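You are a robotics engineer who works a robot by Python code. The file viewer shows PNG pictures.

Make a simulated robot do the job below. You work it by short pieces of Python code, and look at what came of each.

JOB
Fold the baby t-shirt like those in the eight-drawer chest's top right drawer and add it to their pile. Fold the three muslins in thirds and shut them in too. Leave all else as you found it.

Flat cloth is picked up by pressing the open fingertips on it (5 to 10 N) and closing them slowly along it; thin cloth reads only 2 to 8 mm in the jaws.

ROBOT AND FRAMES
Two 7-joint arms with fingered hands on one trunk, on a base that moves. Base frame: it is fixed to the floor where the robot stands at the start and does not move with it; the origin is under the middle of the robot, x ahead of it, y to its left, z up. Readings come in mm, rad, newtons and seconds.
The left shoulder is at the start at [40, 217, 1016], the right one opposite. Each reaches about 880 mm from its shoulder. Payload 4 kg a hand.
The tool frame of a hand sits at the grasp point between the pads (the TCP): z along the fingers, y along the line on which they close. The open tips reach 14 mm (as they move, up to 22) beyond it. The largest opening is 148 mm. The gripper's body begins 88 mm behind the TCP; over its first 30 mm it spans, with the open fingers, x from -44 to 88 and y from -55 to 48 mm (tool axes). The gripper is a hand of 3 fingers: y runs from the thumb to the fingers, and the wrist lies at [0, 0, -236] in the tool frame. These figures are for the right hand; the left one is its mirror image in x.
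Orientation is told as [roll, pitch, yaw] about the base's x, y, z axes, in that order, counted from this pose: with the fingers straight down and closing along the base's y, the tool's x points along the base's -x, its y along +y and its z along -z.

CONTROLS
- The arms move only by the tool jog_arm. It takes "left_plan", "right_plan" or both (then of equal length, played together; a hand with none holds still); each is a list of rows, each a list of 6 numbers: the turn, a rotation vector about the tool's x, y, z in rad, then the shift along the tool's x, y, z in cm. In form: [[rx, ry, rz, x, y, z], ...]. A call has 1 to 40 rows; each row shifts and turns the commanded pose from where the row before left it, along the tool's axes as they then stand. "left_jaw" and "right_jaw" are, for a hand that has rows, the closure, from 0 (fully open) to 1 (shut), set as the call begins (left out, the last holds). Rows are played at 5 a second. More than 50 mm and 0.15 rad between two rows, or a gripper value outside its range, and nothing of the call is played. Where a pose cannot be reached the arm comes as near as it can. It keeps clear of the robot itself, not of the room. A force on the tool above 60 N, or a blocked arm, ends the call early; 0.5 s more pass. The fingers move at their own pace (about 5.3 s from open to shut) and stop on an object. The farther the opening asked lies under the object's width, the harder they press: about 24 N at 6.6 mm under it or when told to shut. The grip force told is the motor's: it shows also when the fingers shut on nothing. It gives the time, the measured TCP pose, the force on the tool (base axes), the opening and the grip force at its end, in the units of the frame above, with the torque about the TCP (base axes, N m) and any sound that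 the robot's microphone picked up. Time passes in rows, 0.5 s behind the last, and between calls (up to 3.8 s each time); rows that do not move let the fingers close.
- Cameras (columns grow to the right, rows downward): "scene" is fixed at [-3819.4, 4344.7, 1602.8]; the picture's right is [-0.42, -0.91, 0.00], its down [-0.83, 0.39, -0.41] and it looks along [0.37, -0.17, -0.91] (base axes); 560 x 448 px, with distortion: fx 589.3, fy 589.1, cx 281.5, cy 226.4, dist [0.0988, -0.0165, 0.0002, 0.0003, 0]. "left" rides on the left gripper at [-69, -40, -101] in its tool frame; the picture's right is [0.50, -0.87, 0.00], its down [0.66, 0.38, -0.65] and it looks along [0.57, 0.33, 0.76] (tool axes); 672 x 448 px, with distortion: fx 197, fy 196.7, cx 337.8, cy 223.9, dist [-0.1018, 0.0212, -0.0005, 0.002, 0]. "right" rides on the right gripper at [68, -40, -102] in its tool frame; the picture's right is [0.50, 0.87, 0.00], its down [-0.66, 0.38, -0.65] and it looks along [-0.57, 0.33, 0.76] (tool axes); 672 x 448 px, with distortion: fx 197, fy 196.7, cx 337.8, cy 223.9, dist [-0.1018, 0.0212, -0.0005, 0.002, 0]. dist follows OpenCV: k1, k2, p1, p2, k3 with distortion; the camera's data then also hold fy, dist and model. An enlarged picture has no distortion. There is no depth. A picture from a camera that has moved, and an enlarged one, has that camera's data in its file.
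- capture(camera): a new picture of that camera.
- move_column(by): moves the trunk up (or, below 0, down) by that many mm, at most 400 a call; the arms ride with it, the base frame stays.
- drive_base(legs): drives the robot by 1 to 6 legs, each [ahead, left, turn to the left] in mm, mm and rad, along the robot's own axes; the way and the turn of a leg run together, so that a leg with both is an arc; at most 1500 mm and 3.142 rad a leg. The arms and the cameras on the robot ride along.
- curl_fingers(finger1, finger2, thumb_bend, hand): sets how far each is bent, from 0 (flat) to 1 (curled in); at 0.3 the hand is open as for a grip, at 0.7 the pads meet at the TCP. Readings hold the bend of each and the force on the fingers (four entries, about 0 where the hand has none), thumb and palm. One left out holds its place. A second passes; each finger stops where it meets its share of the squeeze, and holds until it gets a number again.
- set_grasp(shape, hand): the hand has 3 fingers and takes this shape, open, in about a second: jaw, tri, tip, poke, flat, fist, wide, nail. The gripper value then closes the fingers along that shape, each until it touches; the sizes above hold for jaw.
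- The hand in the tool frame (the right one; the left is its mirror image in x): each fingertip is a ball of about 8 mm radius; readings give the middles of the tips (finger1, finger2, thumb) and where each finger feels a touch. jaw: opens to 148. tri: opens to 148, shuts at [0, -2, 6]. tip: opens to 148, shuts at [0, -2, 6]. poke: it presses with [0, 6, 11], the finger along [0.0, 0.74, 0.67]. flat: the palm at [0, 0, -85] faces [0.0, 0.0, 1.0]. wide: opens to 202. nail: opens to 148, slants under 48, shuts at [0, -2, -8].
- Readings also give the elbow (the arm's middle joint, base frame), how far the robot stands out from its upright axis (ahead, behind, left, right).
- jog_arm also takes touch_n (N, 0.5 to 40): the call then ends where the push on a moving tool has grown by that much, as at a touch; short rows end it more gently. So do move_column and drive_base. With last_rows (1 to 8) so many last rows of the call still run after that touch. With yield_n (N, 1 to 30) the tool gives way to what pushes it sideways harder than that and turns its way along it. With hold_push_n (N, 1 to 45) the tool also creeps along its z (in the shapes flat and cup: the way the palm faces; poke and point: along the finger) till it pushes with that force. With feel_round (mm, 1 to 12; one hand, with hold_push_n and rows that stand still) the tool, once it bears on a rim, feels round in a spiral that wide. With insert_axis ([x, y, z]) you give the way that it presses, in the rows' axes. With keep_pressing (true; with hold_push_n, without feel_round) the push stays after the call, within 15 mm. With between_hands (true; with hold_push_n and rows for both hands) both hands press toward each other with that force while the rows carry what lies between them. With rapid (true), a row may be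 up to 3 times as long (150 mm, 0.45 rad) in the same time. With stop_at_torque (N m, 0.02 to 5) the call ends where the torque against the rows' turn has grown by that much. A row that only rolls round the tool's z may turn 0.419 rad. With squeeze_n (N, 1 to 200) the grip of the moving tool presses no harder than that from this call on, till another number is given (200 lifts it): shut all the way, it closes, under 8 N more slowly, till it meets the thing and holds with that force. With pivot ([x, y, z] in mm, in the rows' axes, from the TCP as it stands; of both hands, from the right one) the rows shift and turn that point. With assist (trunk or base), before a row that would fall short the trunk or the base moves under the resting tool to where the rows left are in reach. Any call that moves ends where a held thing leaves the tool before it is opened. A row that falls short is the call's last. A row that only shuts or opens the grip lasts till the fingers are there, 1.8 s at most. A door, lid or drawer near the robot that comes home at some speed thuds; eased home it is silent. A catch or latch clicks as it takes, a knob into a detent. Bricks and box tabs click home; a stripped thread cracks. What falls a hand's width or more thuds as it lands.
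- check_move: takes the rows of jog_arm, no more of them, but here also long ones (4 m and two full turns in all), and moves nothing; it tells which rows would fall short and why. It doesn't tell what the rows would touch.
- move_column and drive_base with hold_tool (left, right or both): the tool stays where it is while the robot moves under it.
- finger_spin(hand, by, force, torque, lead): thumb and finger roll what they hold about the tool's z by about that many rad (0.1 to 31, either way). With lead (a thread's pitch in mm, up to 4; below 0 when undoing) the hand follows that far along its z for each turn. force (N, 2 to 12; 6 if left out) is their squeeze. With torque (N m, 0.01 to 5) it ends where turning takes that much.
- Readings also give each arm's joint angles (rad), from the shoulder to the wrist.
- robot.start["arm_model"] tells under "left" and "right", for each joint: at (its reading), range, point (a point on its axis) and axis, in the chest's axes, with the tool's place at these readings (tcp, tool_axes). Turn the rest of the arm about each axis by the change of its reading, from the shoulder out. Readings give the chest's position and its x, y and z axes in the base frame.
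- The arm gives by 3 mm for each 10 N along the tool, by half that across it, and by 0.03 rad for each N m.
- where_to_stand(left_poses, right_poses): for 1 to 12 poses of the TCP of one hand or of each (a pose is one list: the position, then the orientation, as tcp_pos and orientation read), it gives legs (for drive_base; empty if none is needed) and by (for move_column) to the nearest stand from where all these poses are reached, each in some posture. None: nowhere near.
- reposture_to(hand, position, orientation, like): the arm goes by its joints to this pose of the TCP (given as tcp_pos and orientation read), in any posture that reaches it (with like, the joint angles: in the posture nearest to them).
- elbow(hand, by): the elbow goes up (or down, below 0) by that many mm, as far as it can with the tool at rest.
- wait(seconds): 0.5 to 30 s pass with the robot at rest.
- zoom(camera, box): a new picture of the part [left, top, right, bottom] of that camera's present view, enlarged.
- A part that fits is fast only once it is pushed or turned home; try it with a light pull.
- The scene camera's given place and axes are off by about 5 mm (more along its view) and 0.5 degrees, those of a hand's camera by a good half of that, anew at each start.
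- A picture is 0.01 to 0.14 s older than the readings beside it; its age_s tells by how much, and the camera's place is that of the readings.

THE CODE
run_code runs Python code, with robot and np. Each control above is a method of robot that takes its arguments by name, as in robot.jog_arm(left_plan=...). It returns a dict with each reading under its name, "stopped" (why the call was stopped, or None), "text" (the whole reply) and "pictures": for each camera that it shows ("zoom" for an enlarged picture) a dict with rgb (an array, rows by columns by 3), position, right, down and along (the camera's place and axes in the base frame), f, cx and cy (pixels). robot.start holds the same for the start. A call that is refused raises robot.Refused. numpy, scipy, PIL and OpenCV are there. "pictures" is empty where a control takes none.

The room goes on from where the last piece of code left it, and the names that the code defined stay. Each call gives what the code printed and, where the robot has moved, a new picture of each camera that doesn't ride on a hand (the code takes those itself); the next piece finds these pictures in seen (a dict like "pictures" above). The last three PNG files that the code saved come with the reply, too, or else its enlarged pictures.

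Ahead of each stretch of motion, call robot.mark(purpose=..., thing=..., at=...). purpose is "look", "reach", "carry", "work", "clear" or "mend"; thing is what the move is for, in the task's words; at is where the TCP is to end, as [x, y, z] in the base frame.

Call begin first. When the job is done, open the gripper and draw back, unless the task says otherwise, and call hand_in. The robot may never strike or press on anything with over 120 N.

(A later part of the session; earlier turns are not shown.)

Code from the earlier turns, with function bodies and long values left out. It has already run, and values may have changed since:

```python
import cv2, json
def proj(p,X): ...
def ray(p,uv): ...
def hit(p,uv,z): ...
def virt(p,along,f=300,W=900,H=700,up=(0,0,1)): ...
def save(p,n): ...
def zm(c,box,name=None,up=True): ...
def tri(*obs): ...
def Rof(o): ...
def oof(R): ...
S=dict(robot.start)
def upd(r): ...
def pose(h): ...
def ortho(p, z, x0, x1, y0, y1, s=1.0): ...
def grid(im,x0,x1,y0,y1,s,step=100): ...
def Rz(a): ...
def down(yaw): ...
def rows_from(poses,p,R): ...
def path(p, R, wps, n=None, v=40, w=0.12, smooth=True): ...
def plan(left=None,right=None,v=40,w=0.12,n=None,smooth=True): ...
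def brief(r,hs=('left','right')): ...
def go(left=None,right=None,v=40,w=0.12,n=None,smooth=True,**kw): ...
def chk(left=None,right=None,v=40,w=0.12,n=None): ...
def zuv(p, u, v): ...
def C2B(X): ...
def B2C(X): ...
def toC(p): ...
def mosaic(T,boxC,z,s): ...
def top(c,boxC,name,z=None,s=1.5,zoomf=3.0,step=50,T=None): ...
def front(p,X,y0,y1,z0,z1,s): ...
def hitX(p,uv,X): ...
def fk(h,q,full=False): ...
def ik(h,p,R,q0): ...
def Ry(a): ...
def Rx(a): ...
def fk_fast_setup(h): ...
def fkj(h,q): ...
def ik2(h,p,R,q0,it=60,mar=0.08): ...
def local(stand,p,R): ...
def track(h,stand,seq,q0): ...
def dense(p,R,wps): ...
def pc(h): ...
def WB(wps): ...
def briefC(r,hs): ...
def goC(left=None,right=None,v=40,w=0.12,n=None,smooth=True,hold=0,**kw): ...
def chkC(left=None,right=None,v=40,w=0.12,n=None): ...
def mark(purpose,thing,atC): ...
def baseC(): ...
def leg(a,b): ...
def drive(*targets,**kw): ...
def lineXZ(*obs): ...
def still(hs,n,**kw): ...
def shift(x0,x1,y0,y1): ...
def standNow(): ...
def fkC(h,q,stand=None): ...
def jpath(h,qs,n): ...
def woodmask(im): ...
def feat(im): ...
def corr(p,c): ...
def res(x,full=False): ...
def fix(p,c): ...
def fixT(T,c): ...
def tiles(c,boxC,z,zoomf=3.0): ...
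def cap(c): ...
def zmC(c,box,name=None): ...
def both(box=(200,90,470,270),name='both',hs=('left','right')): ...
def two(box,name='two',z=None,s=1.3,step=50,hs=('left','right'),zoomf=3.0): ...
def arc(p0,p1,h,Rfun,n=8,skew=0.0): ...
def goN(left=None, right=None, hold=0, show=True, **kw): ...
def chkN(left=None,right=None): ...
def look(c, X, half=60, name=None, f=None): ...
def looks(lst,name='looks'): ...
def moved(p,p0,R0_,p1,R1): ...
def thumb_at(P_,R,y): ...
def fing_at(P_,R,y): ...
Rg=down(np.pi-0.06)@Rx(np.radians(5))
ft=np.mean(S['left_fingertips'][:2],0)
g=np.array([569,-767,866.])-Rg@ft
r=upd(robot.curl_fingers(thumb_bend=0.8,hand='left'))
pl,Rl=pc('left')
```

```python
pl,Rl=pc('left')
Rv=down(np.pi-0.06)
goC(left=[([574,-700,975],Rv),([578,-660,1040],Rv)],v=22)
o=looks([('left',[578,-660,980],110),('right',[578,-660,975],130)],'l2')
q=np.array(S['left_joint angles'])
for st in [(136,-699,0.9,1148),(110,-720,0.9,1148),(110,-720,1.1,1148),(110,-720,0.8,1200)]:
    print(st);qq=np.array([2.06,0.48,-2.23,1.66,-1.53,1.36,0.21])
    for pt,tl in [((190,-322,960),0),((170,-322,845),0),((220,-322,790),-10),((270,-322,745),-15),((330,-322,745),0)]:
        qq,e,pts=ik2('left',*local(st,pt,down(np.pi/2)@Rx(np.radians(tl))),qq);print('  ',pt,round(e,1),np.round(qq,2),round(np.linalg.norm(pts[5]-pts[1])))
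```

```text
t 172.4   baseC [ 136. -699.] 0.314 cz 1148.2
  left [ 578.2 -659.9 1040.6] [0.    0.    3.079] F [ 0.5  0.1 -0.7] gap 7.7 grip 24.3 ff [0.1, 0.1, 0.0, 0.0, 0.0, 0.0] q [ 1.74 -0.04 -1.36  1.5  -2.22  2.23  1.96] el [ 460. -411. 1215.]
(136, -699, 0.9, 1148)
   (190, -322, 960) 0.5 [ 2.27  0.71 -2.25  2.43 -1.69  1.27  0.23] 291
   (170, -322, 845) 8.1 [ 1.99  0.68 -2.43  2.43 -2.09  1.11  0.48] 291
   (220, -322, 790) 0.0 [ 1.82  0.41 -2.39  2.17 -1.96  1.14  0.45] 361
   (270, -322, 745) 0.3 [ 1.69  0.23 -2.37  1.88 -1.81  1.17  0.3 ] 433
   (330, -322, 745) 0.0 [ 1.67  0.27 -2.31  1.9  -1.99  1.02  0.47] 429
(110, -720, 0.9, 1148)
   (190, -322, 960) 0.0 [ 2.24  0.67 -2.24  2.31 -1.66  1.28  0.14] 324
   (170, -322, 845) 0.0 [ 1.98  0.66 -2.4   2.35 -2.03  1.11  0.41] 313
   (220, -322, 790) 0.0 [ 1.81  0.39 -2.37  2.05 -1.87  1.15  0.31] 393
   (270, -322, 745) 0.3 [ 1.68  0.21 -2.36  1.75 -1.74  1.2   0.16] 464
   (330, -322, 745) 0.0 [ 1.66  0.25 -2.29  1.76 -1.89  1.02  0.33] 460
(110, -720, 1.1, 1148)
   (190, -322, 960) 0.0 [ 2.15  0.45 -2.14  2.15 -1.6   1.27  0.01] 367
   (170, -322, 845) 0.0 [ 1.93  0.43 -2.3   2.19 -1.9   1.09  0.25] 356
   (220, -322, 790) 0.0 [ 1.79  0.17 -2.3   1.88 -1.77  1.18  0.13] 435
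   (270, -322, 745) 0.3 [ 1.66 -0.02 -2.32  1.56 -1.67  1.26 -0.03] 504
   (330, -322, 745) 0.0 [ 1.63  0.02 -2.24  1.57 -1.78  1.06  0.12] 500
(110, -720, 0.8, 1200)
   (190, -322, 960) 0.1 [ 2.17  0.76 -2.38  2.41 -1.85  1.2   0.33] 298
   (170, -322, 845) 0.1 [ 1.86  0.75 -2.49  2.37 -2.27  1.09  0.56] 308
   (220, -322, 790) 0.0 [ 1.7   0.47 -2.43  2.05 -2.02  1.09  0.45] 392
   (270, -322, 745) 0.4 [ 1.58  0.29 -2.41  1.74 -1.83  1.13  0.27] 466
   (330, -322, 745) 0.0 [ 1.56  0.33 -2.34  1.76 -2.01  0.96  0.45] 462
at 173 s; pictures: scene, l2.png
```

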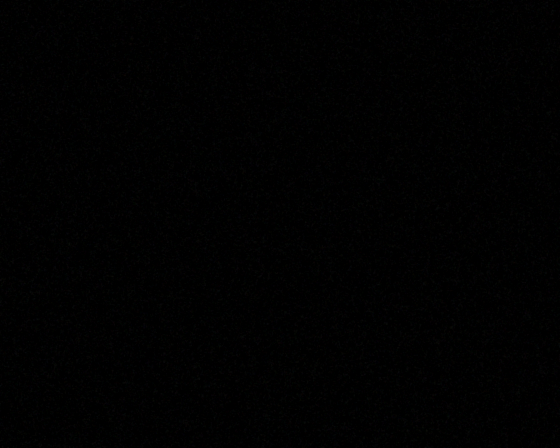

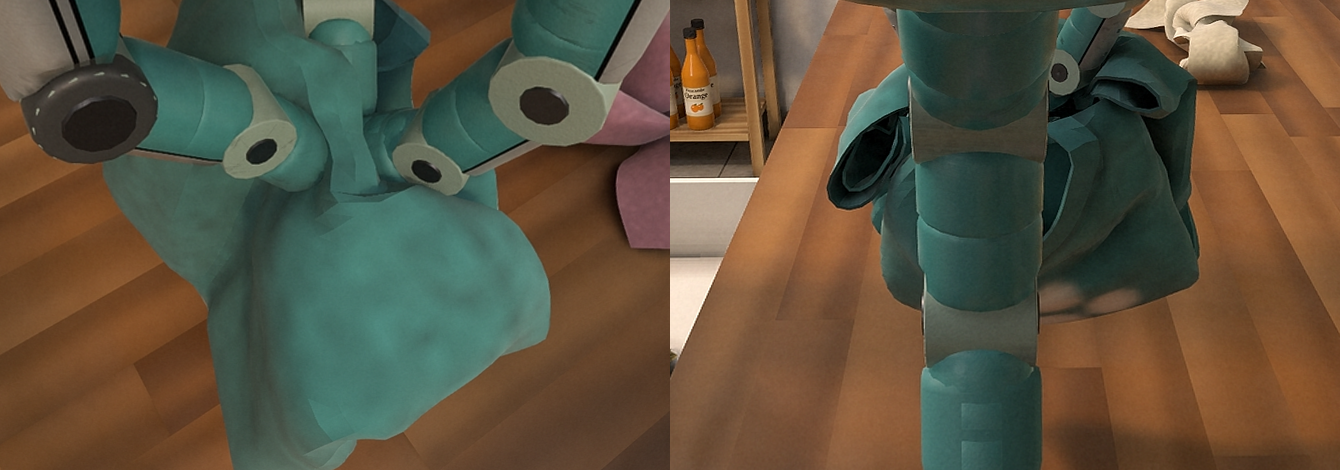

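```python
drive((115,-715,0.95))
Rv=down(np.pi/2)
WL=[([380,-380,1020],down(3.05)),([260,-330,990],down(2.2)),([180,-320,930],Rv)]
WR=[([480,-570,1080],down(1.35))]
chkC(left=WL,right=WR,w=0.11)
```

```text
[[-26.67  -1.03   0.64]]
t 176.1   baseC [ 113. -711.] 0.958 cz 1148.2
  left [ 445.9 -419.2 1039.9] [-2.000e-03  0.000e+00 -2.561e+00] F [-0.1  0.5 -0.4] gap 7.7 grip 23.9 ff [0.0, 0.0, 0.1, 0.1, 0.0, 0.1] q [ 1.74 -0.04 -1.36  1.5  -2.22  2.23  1.97] el [ 201. -290. 1215.]
  right [ 630.9 -678.6 1070.6] [ 0.005 -0.003  1.695] F [-0.8 -0.5  0.3] gap 102.1 grip 0.0 ff [0.1, 0.0, 0.0, 0.1, 0.1, 0.1] q [ 2.39  1.36 -1.92  2.13 -2.07  2.37  0.75] el [ 648. -944. 1218.]
every row is in reach
at 176 s; pictures: scene
```

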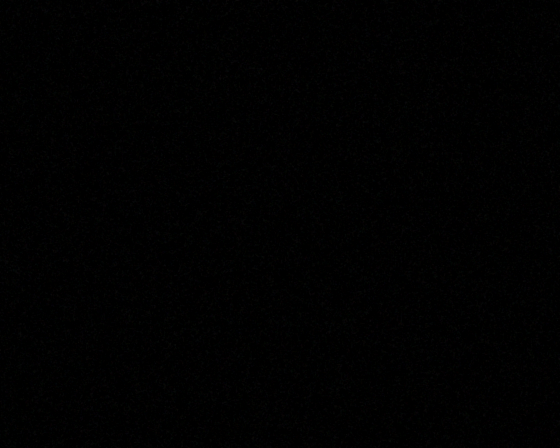

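```python
goC(left=WL,right=WR,w=0.11,right_jaw=0.0)
o=looks([('left',[180,-320,800],130),('right',[200,-320,800],170)],'l2')
save(virt(cap('right'),cap('right')['along'],f=260,W=1000,H=700),'right')
```

```text
t 182.3   baseC [ 113. -711.] 0.958 cz 1147.2
  left [ 179.5 -319.8  929.5] [-0.    -0.002  1.576] F [ 0.4  0.4 -0.4] gap 7.0 grip 24.0 ff [0.0, 0.1, 0.0, 0.0, 0.1, 0.0] q [ 1.72  0.78 -1.69  2.33 -2.06  1.8   0.03] el [ -71. -195. 1188.]
  right [ 479.3 -569.6 1079.7] [-0.007  0.     1.347] F [-0.3 -0.   0.6] gap 147.2 grip 0.0 ff [0.0, 0.0, 0.1, 0.0, 0.0, 0.0] q [ 2.12  0.89 -1.58  2.29 -1.72  2.04  1.92] el [ 656. -783. 1280.]
at 183 s; pictures: scene, l2.png, right.png
```

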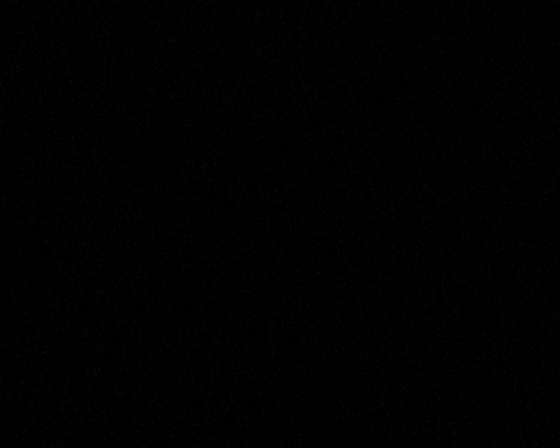

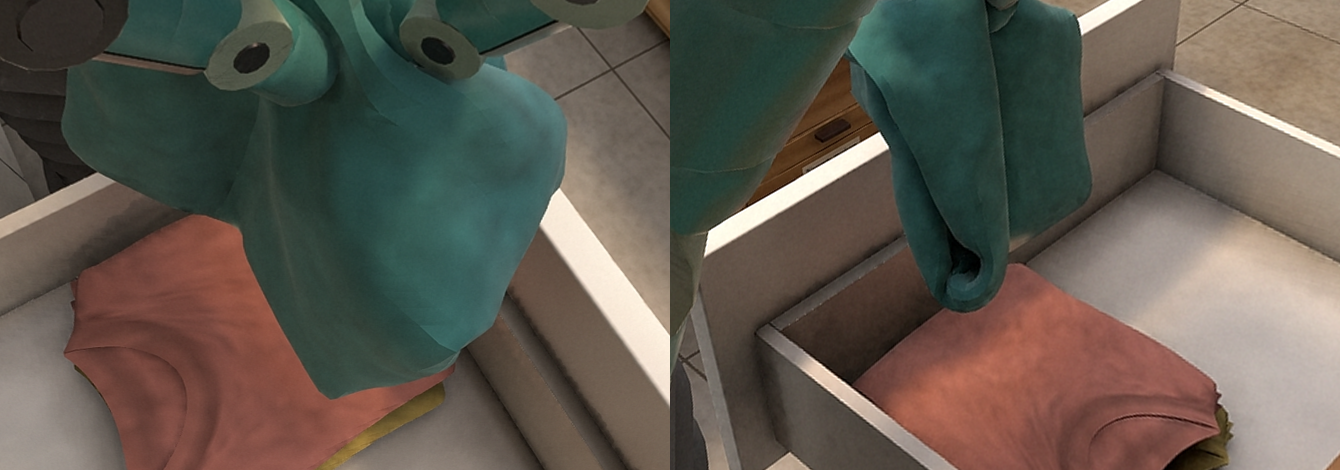

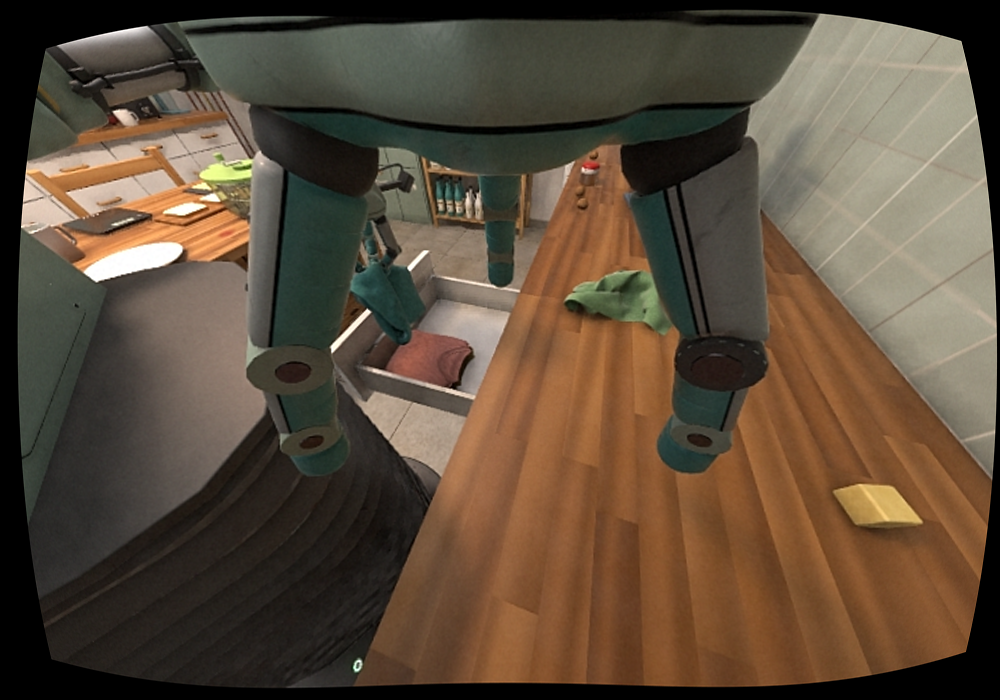

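```python
print('left corner',tri((o[0],(330,397)),(o[1],(420,195))))
print('right corner',tri((o[0],(66,130)),(o[1],(318,295))))
print('middle',tri((o[0],(240,222)),(o[1],(342,250))))
print('pile collar tips',tri((o[0],(65,351)),(o[1],(548,428))),hit(o[0],(65,351),704),hit(o[0],(125,462),704),hit(o[1],(548,428),704))
print('pile corners',hit(o[1],(345,265),700),hit(o[1],(183,385),700),hit(o[0],(195,215),700),hit(o[0],(78,275),700))
print('wall corners',hit(o[1],(492,72),750),hit(o[1],(88,330),750),hit(o[1],(486,167),670))
```

```text
left corner (array([ 211.95805176, -267.49167087,  801.72306901]), [0.20552513545862172, 0.20552513545864262])
right corner (array([ 249.5164543 , -386.7990518 ,  837.31737045]), [1.7664801305498923, 1.7664801305499132])
middle (array([ 213.78274631, -336.19517749,  810.38943505]), [4.464723216027323, 4.464723216027302])
pile collar tips (array([ 318.19985174, -332.70241571,  760.27113526]), [21.841013381278582, 21.84101338127856]) [ 315.5962732  -363.10615087  704.        ] [ 310.23819798 -298.04005665  704.        ] [ 314.02072103 -276.56543112  704.        ]
pile corners [ 144.61853836 -251.24444547  700.        ] [ 145.78501909 -386.034434    700.        ] [ 224.9775977  -399.76069687  700.        ] [ 295.31431628 -399.61767443  700.        ]
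wall corners [122.20714379 -77.32638214 750.        ] [ 117.41439783 -421.33033583  750.        ] [125.70994034 -77.50697976 670.        ]
at 183 s; pictures: none, as the robot has not moved
```

```python
Rt=down(np.pi/2)@Rx(np.radians(-30))
goC(left=[([185,-314,858],Rt)],v=14,w=0.09)
o=looks([('left',[175,-320,760],130),('right',[190,-320,770],130)],'l2')
```

```text
t 184.9   baseC [ 113. -711.] 0.958 cz 1147.2
  left [ 185.4 -314.6  857.7] [ 0.52  -0.002  1.567] F [0.3 0.6 0.6] gap 7.0 grip 23.9 ff [0.0, 0.0, 0.0, 0.1, 0.1, 0.0] q [ 1.66  0.4  -1.98  1.92 -2.03  2.02 -0.15] el [  65. -207. 1168.]
at 186 s; pictures: scene, l2.png
```

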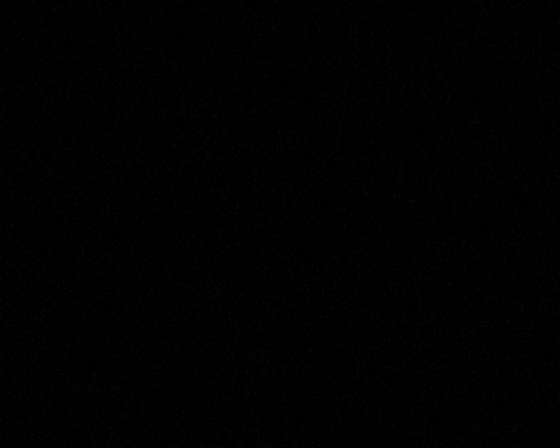

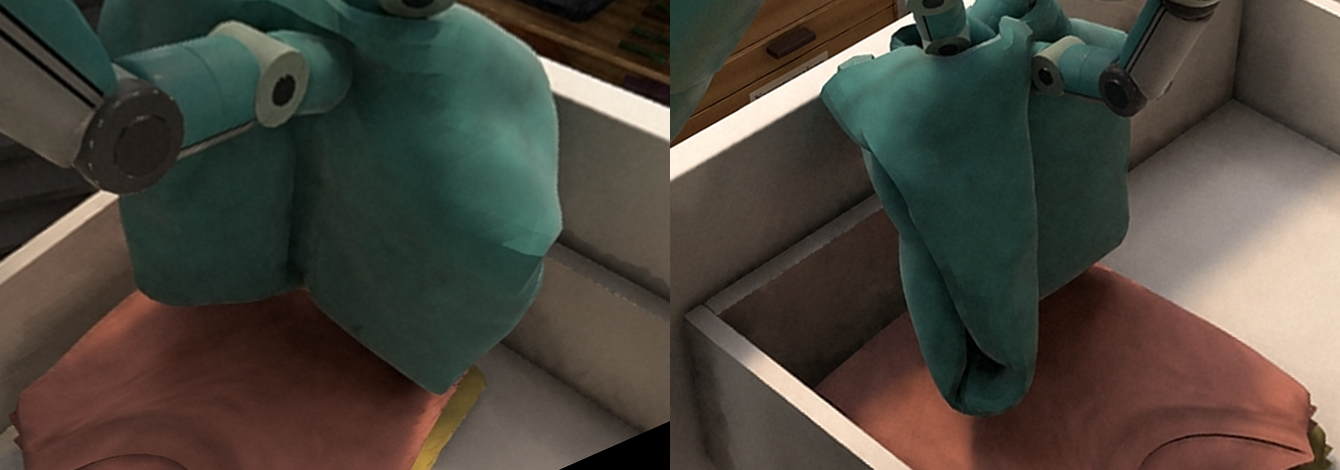

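```python
print('left corner',tri((o[0],(440,393)),(o[1],(459,240))))
print('right corner',tri((o[0],(138,288)),(o[1],(350,400))))
print('middle',tri((o[0],(305,290)),(o[1],(370,300))))
print(o[0]['position'],o[1]['position'])
```

```text
left corner (array([ 196.64828923, -255.82369494,  732.32129259]), [3.9724790104703853, 3.9724790104703884])
right corner (array([ 238.53488068, -365.98111924,  751.33858478]), [2.6313924726279034, 2.631392472627859])
middle (array([ 200.75115452, -317.36220345,  745.04309954]), [5.50889289571745, 5.508892895717398])
[ 271.81837423 -244.30953654  925.40526314] [ 502.36688732 -645.88630998 1179.60930077]
at 186 s; pictures: none, as the robot has not moved
```

```python
Rt2=down(np.pi/2-0.2)@Rx(np.radians(-30))
goC(left=[([132,-319,856],Rt2)],v=12,w=0.06)
goC(left=[([133,-319,824],Rt2)],v=10)
o=looks([('left',[165,-320,745],130),('right',[180,-320,760],130)],'l2')
```

```text
t 187.9   baseC [ 113. -711.] 0.958 cz 1147.2
  left [ 131.9 -319.4  855.8] [0.525 0.005 1.374] F [0.7 0.9 0.5] gap 7.0 grip 24.0 ff [0.1, 0.0, 0.0, 0.0, 0.0, 0.0] q [ 1.7   0.48 -2.05  2.15 -2.11  1.98 -0.18] el [  36. -200. 1177.]
t 189.4   baseC [ 113. -711.] 0.958 cz 1147.2
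  left [ 133.5 -319.   824.5] [0.524 0.    1.367] F [0.7 0.6 1.3] gap 7.0 grip 24.2 ff [0.0, 0.1, 0.0, 0.0, 0.0, 0.0] q [ 1.63  0.46 -2.08  2.12 -2.17  1.94 -0.15] el [  42. -201. 1155.]
at 189 s; pictures: scene, l2.png
```

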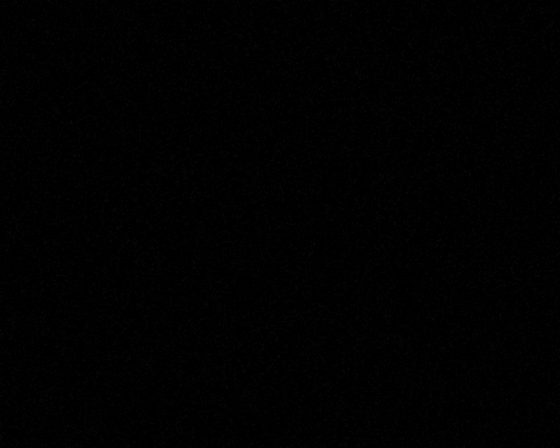

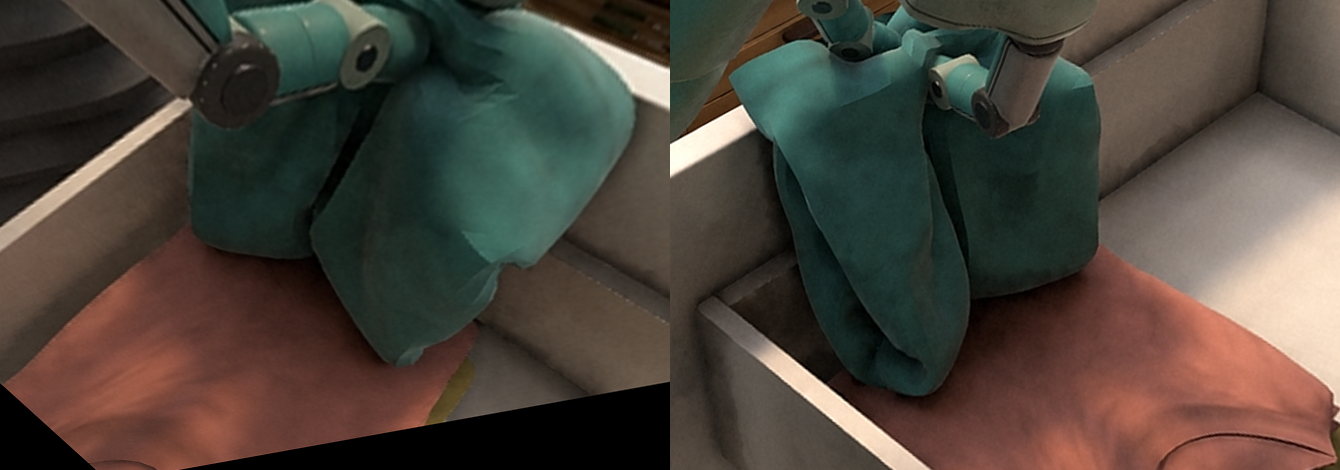

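```python
Rt=down(np.pi/2-0.05)@Rx(np.radians(-32))
goC(left=[([170,-319,832],Rt2),([215,-318,826],Rt),([250,-318,806],Rt),([272,-318,778],Rt)],v=14)
o=looks([('left',[210,-320,735],130),('right',[220,-320,740],130)],'l2')
```

```text
t 193.2   baseC [ 113. -711.] 0.958 cz 1149.1
  left [ 271.4 -317.1  778.2] [0.555 0.    1.522] F [0.1 0.7 0.9] gap 7.0 grip 24.0 ff [0.0, 0.1, 0.1, 0.1, 0.0, 0.0] q [ 1.5   0.12 -2.04  1.48 -2.06  1.97 -0.3 ] el [ 156. -250. 1110.]
at 193 s; pictures: scene, l2.png
```

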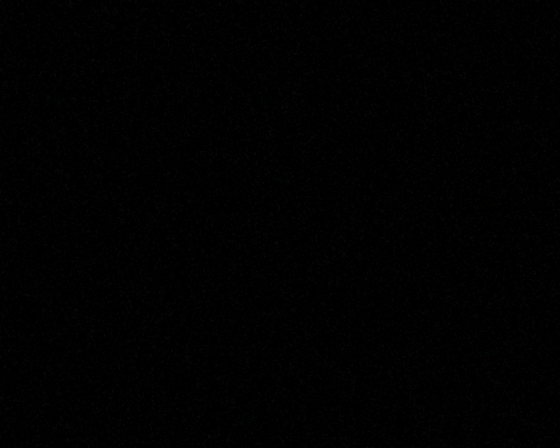

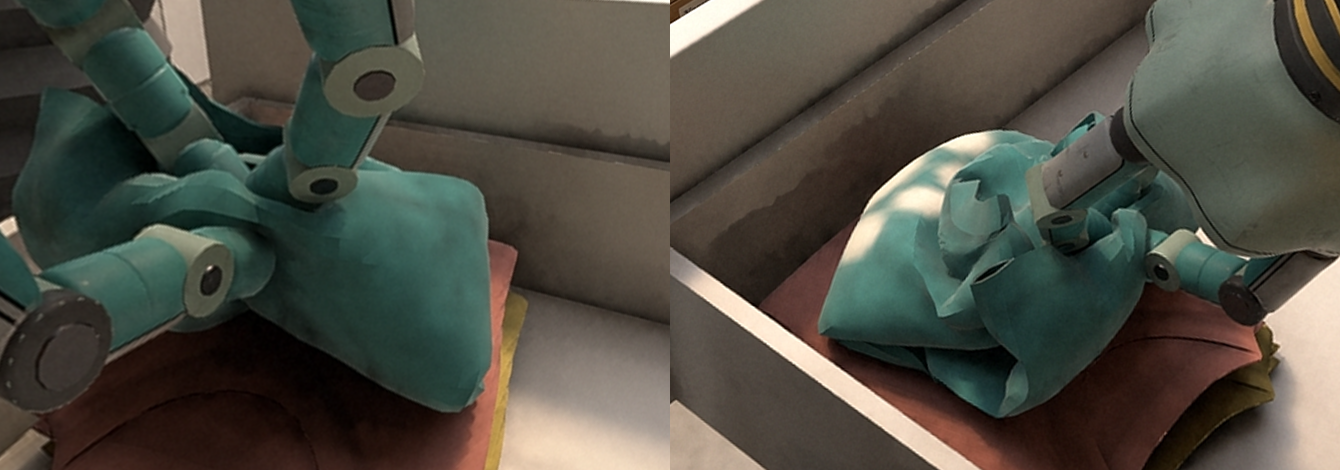

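```python
for uv,z in [((150,335),710),((330,415),706),((205,195),730),((300,133),735),((75,305),702)]: print(uv,hit(o[1],uv,z))
for uv,z in [((475,405),706),((485,195),730),((515,245),702)]: print(uv,hit(o[0],uv,z))
bd=(100,420,-450,-180)
TT=two(bd,s=2.3,z=715)
```

```text
(150, 335) [ 181.9799874  -386.39821919  710.        ]
(330, 415) [ 258.87791563 -367.70679515  706.        ]
(205, 195) [ 158.65443391 -330.00837093  730.        ]
(300, 133) [ 166.48141886 -280.65995352  735.        ]
(75, 305) [ 142.14879593 -390.599597    702.        ]
(475, 405) [ 243.3064233  -255.01446682  706.        ]
(485, 195) [ 143.29658482 -274.09700821  730.        ]
(515, 245) [ 135.12152593 -256.6727413   702.        ]
at 193 s; pictures: two.png
```

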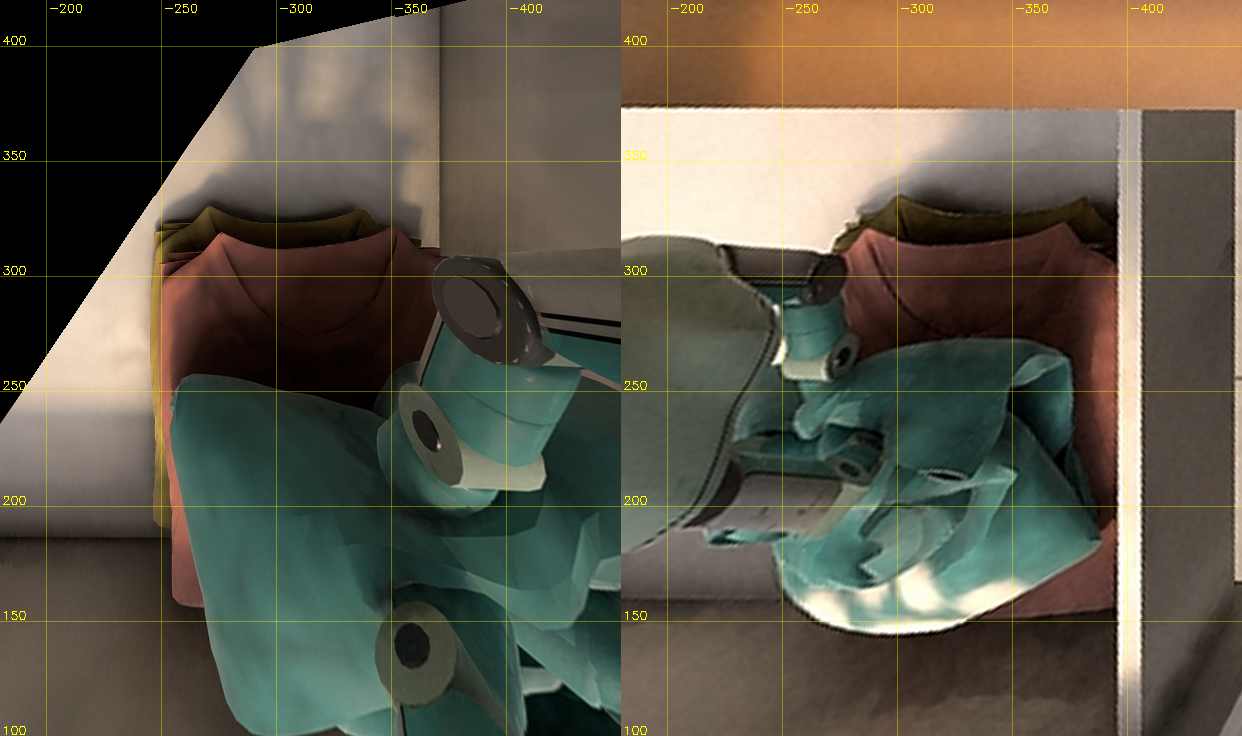

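```python
goC(left=[([273,-318,752],Rt)],v=10)
pl,Rl=pc('left');fm=pl+Rl@[0,7,5];print(fm)
R2=down(np.pi/2)@Rx(np.radians(-12))
mark('work',"the t-shirt on the pile (lay it flat)",[335,-320,745])
goC(left=[(fing_at([fm[0]+2,-319,752],R2,19),R2)],n=10,smooth=False,left_jaw=0.6)
o=looks([('left',[250,-320,735],110),('right',[240,-320,735],130)],'l2')
```

```text
t 194.3   baseC [ 113. -711.] 0.958 cz 1149.1
  left [ 273.1 -318.3  752.1] [0.557 0.    1.522] F [0.7 0.8 1.1] gap 7.0 grip 24.0 ff [0.0, 0.0, 0.0, 0.1, 0.0, 0.0] q [ 1.45  0.1  -2.05  1.43 -2.07  1.94 -0.31] el [ 161. -257. 1091.]
[ 264.55960873 -317.91131964  751.55627005]
t 196.6   baseC [ 113. -711.] 0.958 cz 1147.9
  left [ 285.2 -318.6  753.2] [ 0.216 -0.002  1.571] F [0.  0.4 0.3] gap 58.9 grip 0.1 ff [0.1, 0.0, 0.1, 0.1, 0.1, 0.0] q [ 1.4   0.32 -1.87  1.72 -2.22  1.73 -0.05] el [  90. -222. 1080.]
at 197 s; pictures: scene, l2.png
```

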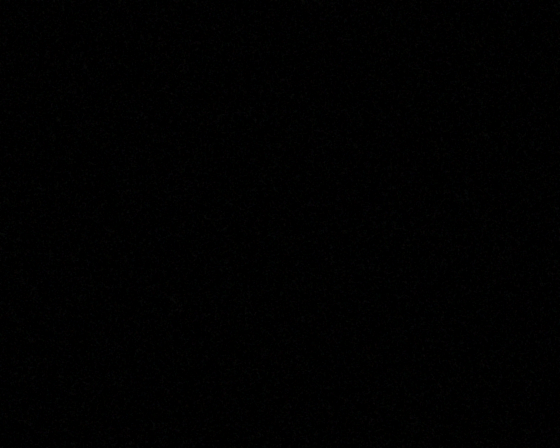

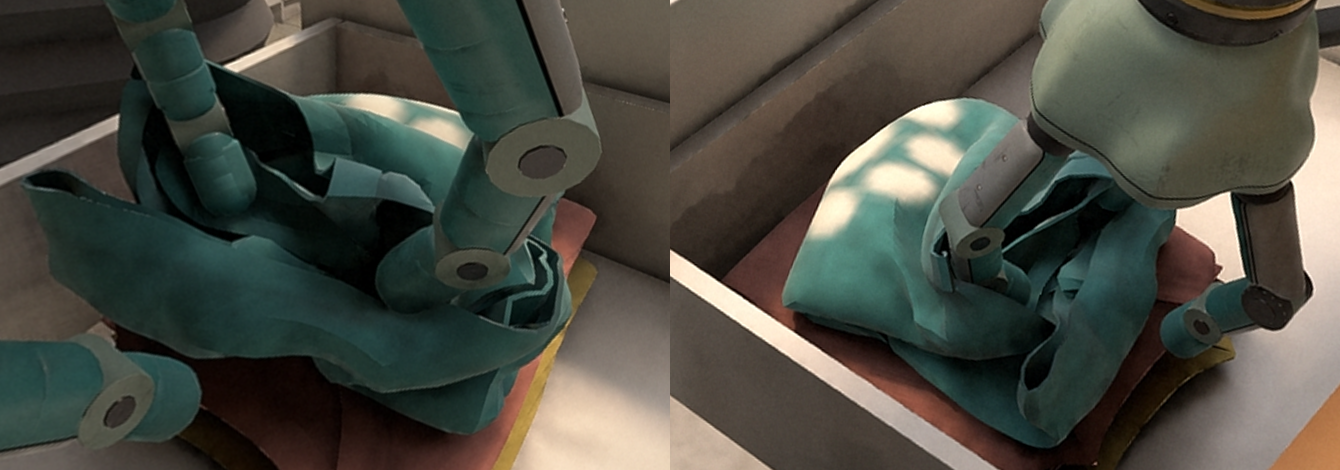

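```python
R3=down(np.pi/2)@Rx(np.radians(6))
goC(left=[(fing_at([285,-319,746],down(np.pi/2),23),down(np.pi/2)),(fing_at([318,-319,732],R3,23),R3)],v=7,w=0.05,left_jaw=0.48)
o=looks([('left',[270,-320,730],110),('right',[250,-320,730],130)],'l2')
```

```text
t 199.2   baseC [ 113. -711.] 0.958 cz 1147.9
  left [ 340.1 -319.5  740.7] [-0.101  0.004  1.569] F [ 0.4 -0.1 -0.2] gap 76.2 grip 0.1 ff [0.1, 0.0, 0.0, 0.0, 0.0, 0.0] q [ 1.3   0.39 -1.76  1.78 -2.37  1.49  0.07] el [  62. -220. 1049.]
at 199 s; pictures: scene, l2.png
```

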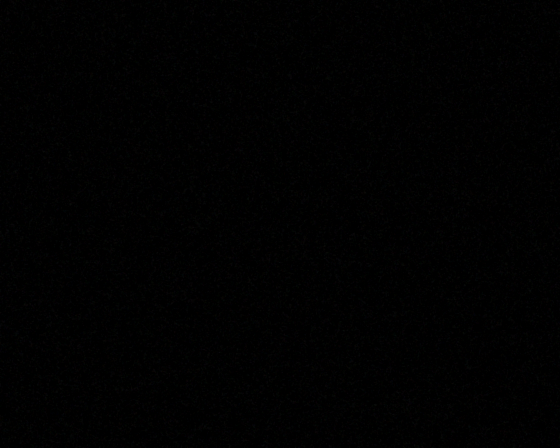

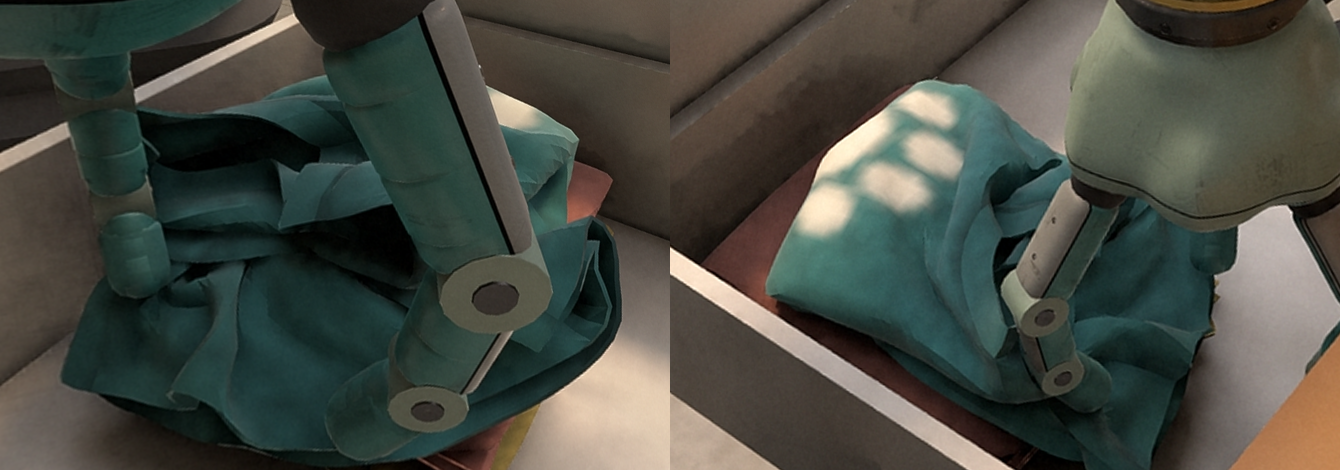

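```python
pl,Rl=pc('left')
mark('look',"the t-shirt on the pile",[240,-300,860])
goC(left=[(pl+[-5,0,50],Rl),([240,-290,860],down(np.pi/2))],v=25,left_jaw=0.3)
TT=two(bd,s=2.3,z=725)
print(TT['left'][0]['position'])
o=looks([('left',[250,-320,730],120),('right',[250,-320,730],130)],'l2')
```

```text
t 201.4   baseC [ 113. -711.] 0.958 cz 1147.9
  left [ 239.3 -289.9  859.6] [-0.01   0.002  1.569] F [ 0.6  0.2 -0.3] gap 100.2 grip 0.0 ff [0.1, 0.0, 0.0, 0.0, 0.0, 0.0] q [ 1.56  0.65 -1.74  2.08 -2.19  1.7  -0.04] el [ -23. -192. 1141.]
[ 279.55665183 -219.53685266  961.46298119]
at 201 s; pictures: scene, two.png, l2.png
```

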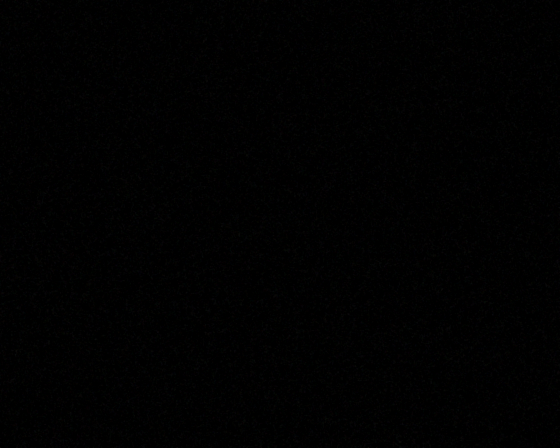

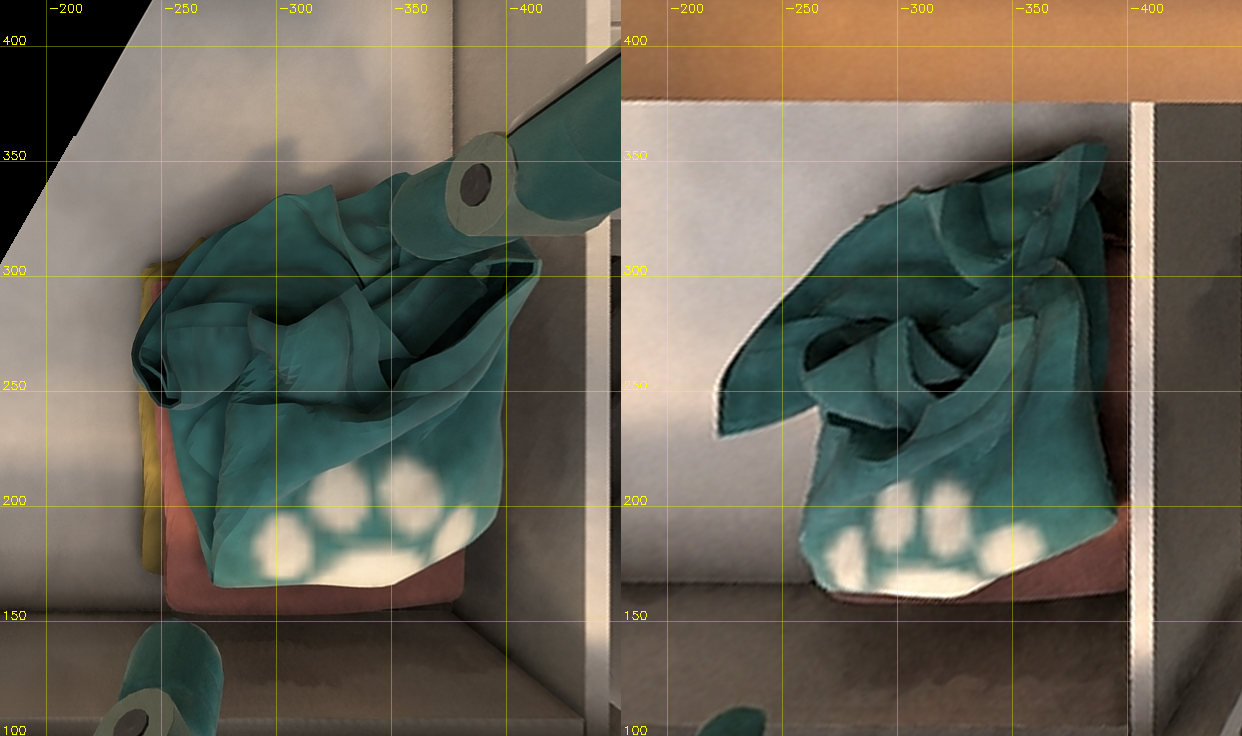

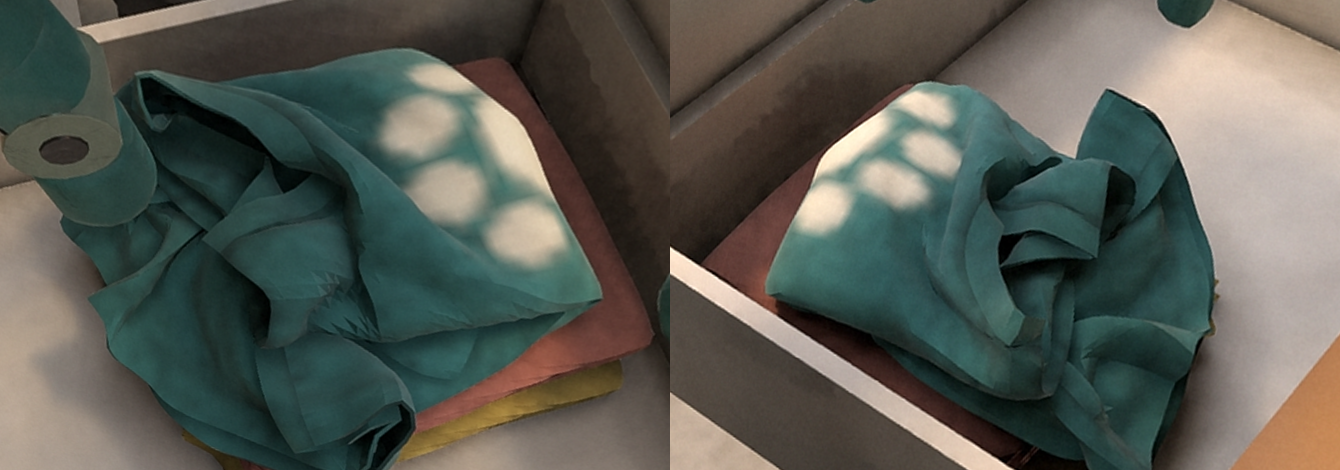

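```python
def big(c,X,half,name,W=1000,H=750,nt=2):
    # enlarged upright view stitched from nt x nt zooms
    base=cap(c);X=np.array(X,float);d=X-base['position'];dist=np.linalg.norm(d)
    v=virt(base,d,f=W/2*dist/half,W=W,H=H)
    acc=v['rgb']*1e-3;wt=np.full((H,W),1e-3)
    u_,v_=np.meshgrid(np.arange(W),np.arange(H))
    Q=v['position']+((u_-W/2)/v['f'])[...,None]*v['right']+((v_-H/2)/v['f'])[...,None]*v['down']+v['along']
    uv=proj(base,Q[::25,::25].reshape(-1,3));lo=np.maximum(uv.min(0),0);hi=np.minimum(uv.max(0),[672,448])
    w=float(np.clip((hi-lo)[0]/nt*1.2,112,672));h=w/1.5
    for a in np.linspace(lo[0],max(lo[0],hi[0]-w),max(1,int(np.ceil((hi-lo)[0]/w/0.9)))):
        for b in np.linspace(lo[1],max(lo[1],hi[1]-h),max(1,int(np.ceil((hi-lo)[1]/h/0.9)))):
            a=float(min(a,672-w));b=float(min(b,448-h))
            p=zmC(c,[a,b,a+w,b+h]);m=np.clip(proj(p,Q),-1e4,1e4).astype(np.float32);hh,ww=p['rgb'].shape[:2]
            k=np.clip(np.minimum(np.minimum(m[...,0]-2,ww-3-m[...,0]),np.minimum(m[...,1]-2,hh-3-m[...,1])),0,40)
            acc=acc+cv2.remap(p['rgb'],m[...,0],m[...,1],cv2.INTER_CUBIC)*k[...,None];wt+=k
    v['rgb']=np.clip(acc/wt[...,None],0,255).astype(np.uint8)
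    if name: save((255*(v['rgb']/255.)**GAM).astype(np.uint8),name)
    return v
GAM=0.7
vl=big('left',[265,-315,740],120,'vl');vr=big('right',[265,-315,740],120,'vr')
```

```text
at 201 s; pictures: vl.png, vr.png
```

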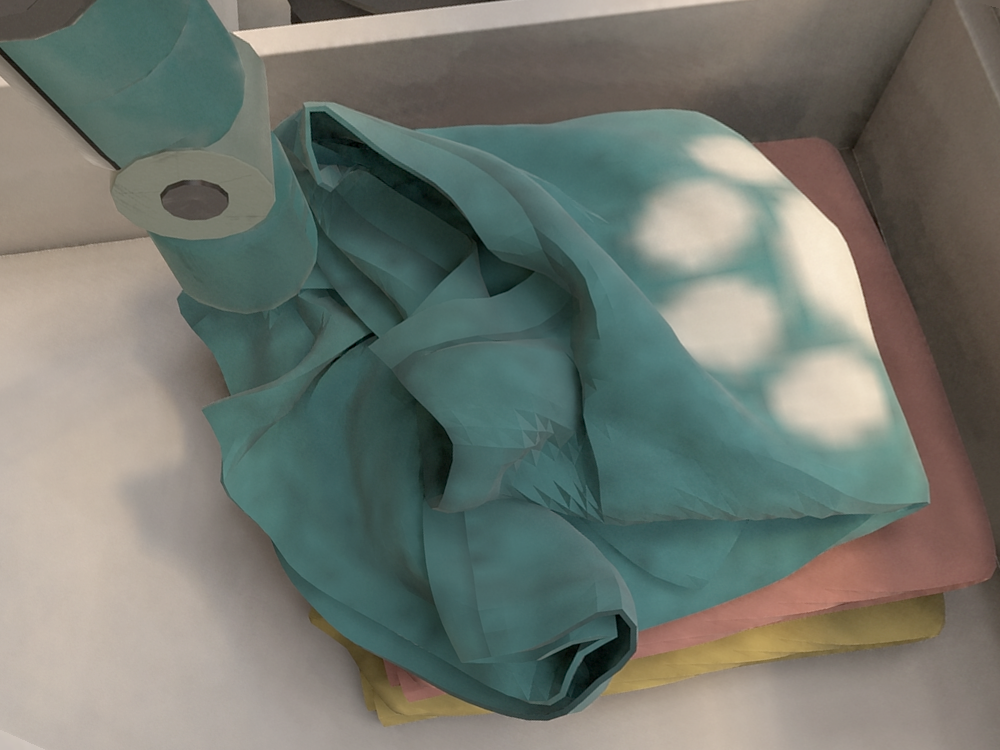

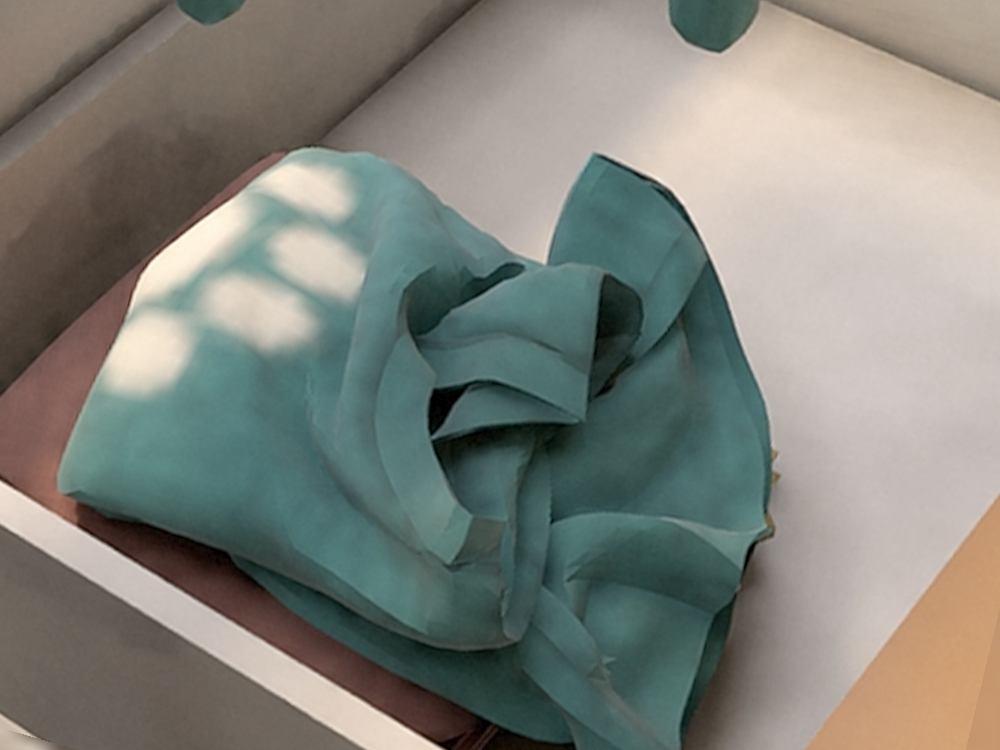

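```python
def T2(a,b,va=None,vb=None):
    X,e=tri((va or vl,a),(vb or vr,b));return np.round(X),round(e[0],1)
print('left tip',T2((370,345),(583,422)))
print('right tip',T2((305,103),(472,517)))
print('left shoulder',T2((440,508),(640,340)),T2((452,445),(600,275)))
print('neck bottom',T2((583,285),(405,300)))
print('left hem corner',T2((620,612),(595,153)))
print('hem pleat',T2((203,408),(768,528)))
print('fold left',T2((928,500),(305,148)),'fold right',T2((680,110),(62,490)))
print('pleat back collar',T2((478,245),(432,437)))
```

```text
left tip (array([ 294., -323.,  750.]), 0.0)
right tip (array([ 301., -376.,  772.]), 0.0)
left shoulder (array([ 284., -285.,  738.]), 0.9) (array([ 278., -291.,  762.]), 0.7)
neck bottom (array([ 245., -325.,  762.]), 0.0)
left hem corner (array([ 250., -253.,  758.]), 0.3)
hem pleat (array([ 339., -317.,  737.]), 2.6)
fold left (array([ 169., -272.,  731.]), 0.3) fold right (array([ 198., -396.,  727.]), 2.4)
pleat back collar (array([ 267., -346.,  748.]), 1.2)
at 201 s; pictures: none, as the robot has not moved
```

```python
Rv=down(np.pi/2)
mark('mend',"the t-shirt's left hem corner",[335,-246,738])
goC(left=[([222,-256,800],Rv)],n=14,left_jaw=0.88)
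goC(left=[([222,-256,752],Rv),([280,-252,748],Rv)],v=10)
o=looks([('left',[270,-275,735],90),('right',[270,-285,735],110)],'l1')
goC(left=[([305,-250,742],Rv),([335,-247,738],Rv)],v=9)
o=looks([('left',[290,-275,730],90),('right',[270,-285,735],110)],'l2')
```

```text
t 205.0   baseC [ 113. -711.] 0.958 cz 1147.9
  left [ 221.7 -256.   799.7] [-0.002 -0.005  1.569] F [ 0.3  0.1 -0.1] gap 17.3 grip 0.2 ff [0.0, 0.1, 0.0, 0.0, 0.0, 0.0] q [ 1.46  0.7  -1.8   1.98 -2.25  1.59 -0.11] el [ -43. -194. 1109.]
t 208.0   baseC [ 113. -711.] 0.958 cz 1147.9
  left [ 280.6 -252.3  747.3] [0.005 0.004 1.578] F [ 0.4  0.2 -0.4] gap 17.3 grip 0.1 ff [0.0, 0.0, 0.0, 0.1, 0.0, 0.0] q [ 1.36  0.52 -1.79  1.72 -2.26  1.52 -0.14] el [  18. -204. 1072.]
t 209.9   baseC [ 113. -711.] 0.958 cz 1147.9
  left [ 335.  -247.   738.3] [ 0.003 -0.002  1.571] F [ 0.1  0.1 -0.1] gap 17.3 grip 0.0 ff [0.1, 0.0, 0.0, 0.0, 0.0, 0.1] q [ 1.35  0.38 -1.78  1.52 -2.22  1.51 -0.2 ] el [  69. -218. 1064.]
at 210 s; pictures: scene, l1.png, l2.png
```

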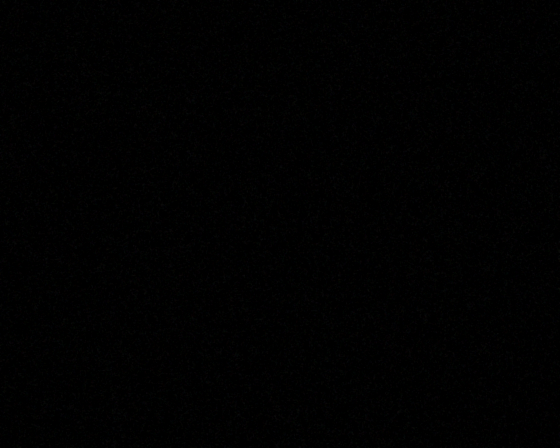

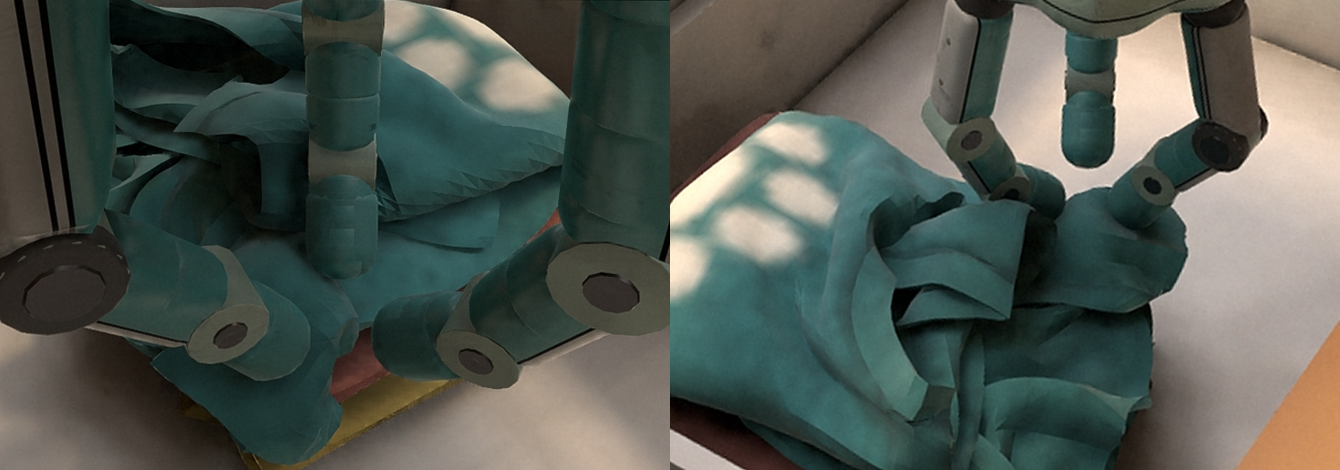

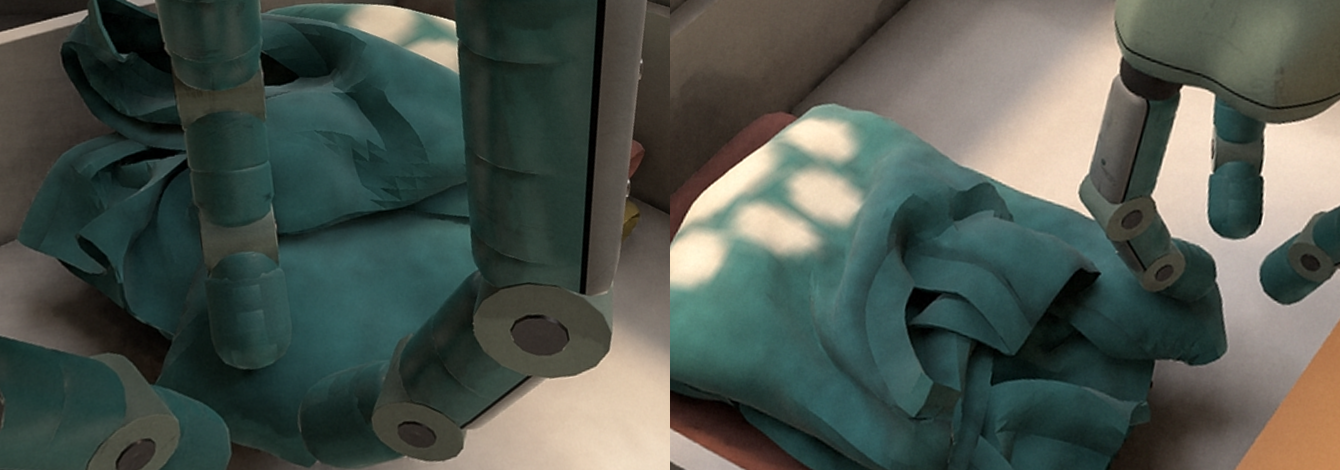

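```python
pl,Rl=pc('left')
mark('mend',"the t-shirt's left shoulder",[290,-295,750])
goC(left=[(pl+[0,0,45],Rl),([265,-285,840],Rv)],v=25,left_jaw=0.6)
vl=big('left',[265,-315,740],120,'vl');vr=big('right',[265,-315,740],120,'vr')
TT=two(bd,s=2.3,z=730)
```

```text
t 211.9   baseC [ 113. -711.] 0.958 cz 1147.9
  left [ 263.8 -284.6  840.1] [ 0.    -0.004  1.571] F [-0.2  0.2  0.3] gap 58.2 grip 0.0 ff [0.0, 0.0, 0.1, 0.0, 0.1, 0.0] q [ 1.53  0.58 -1.75  1.98 -2.2   1.68 -0.04] el [   3. -195. 1130.]
at 212 s; pictures: scene, vl.png, vr.png, two.png
```

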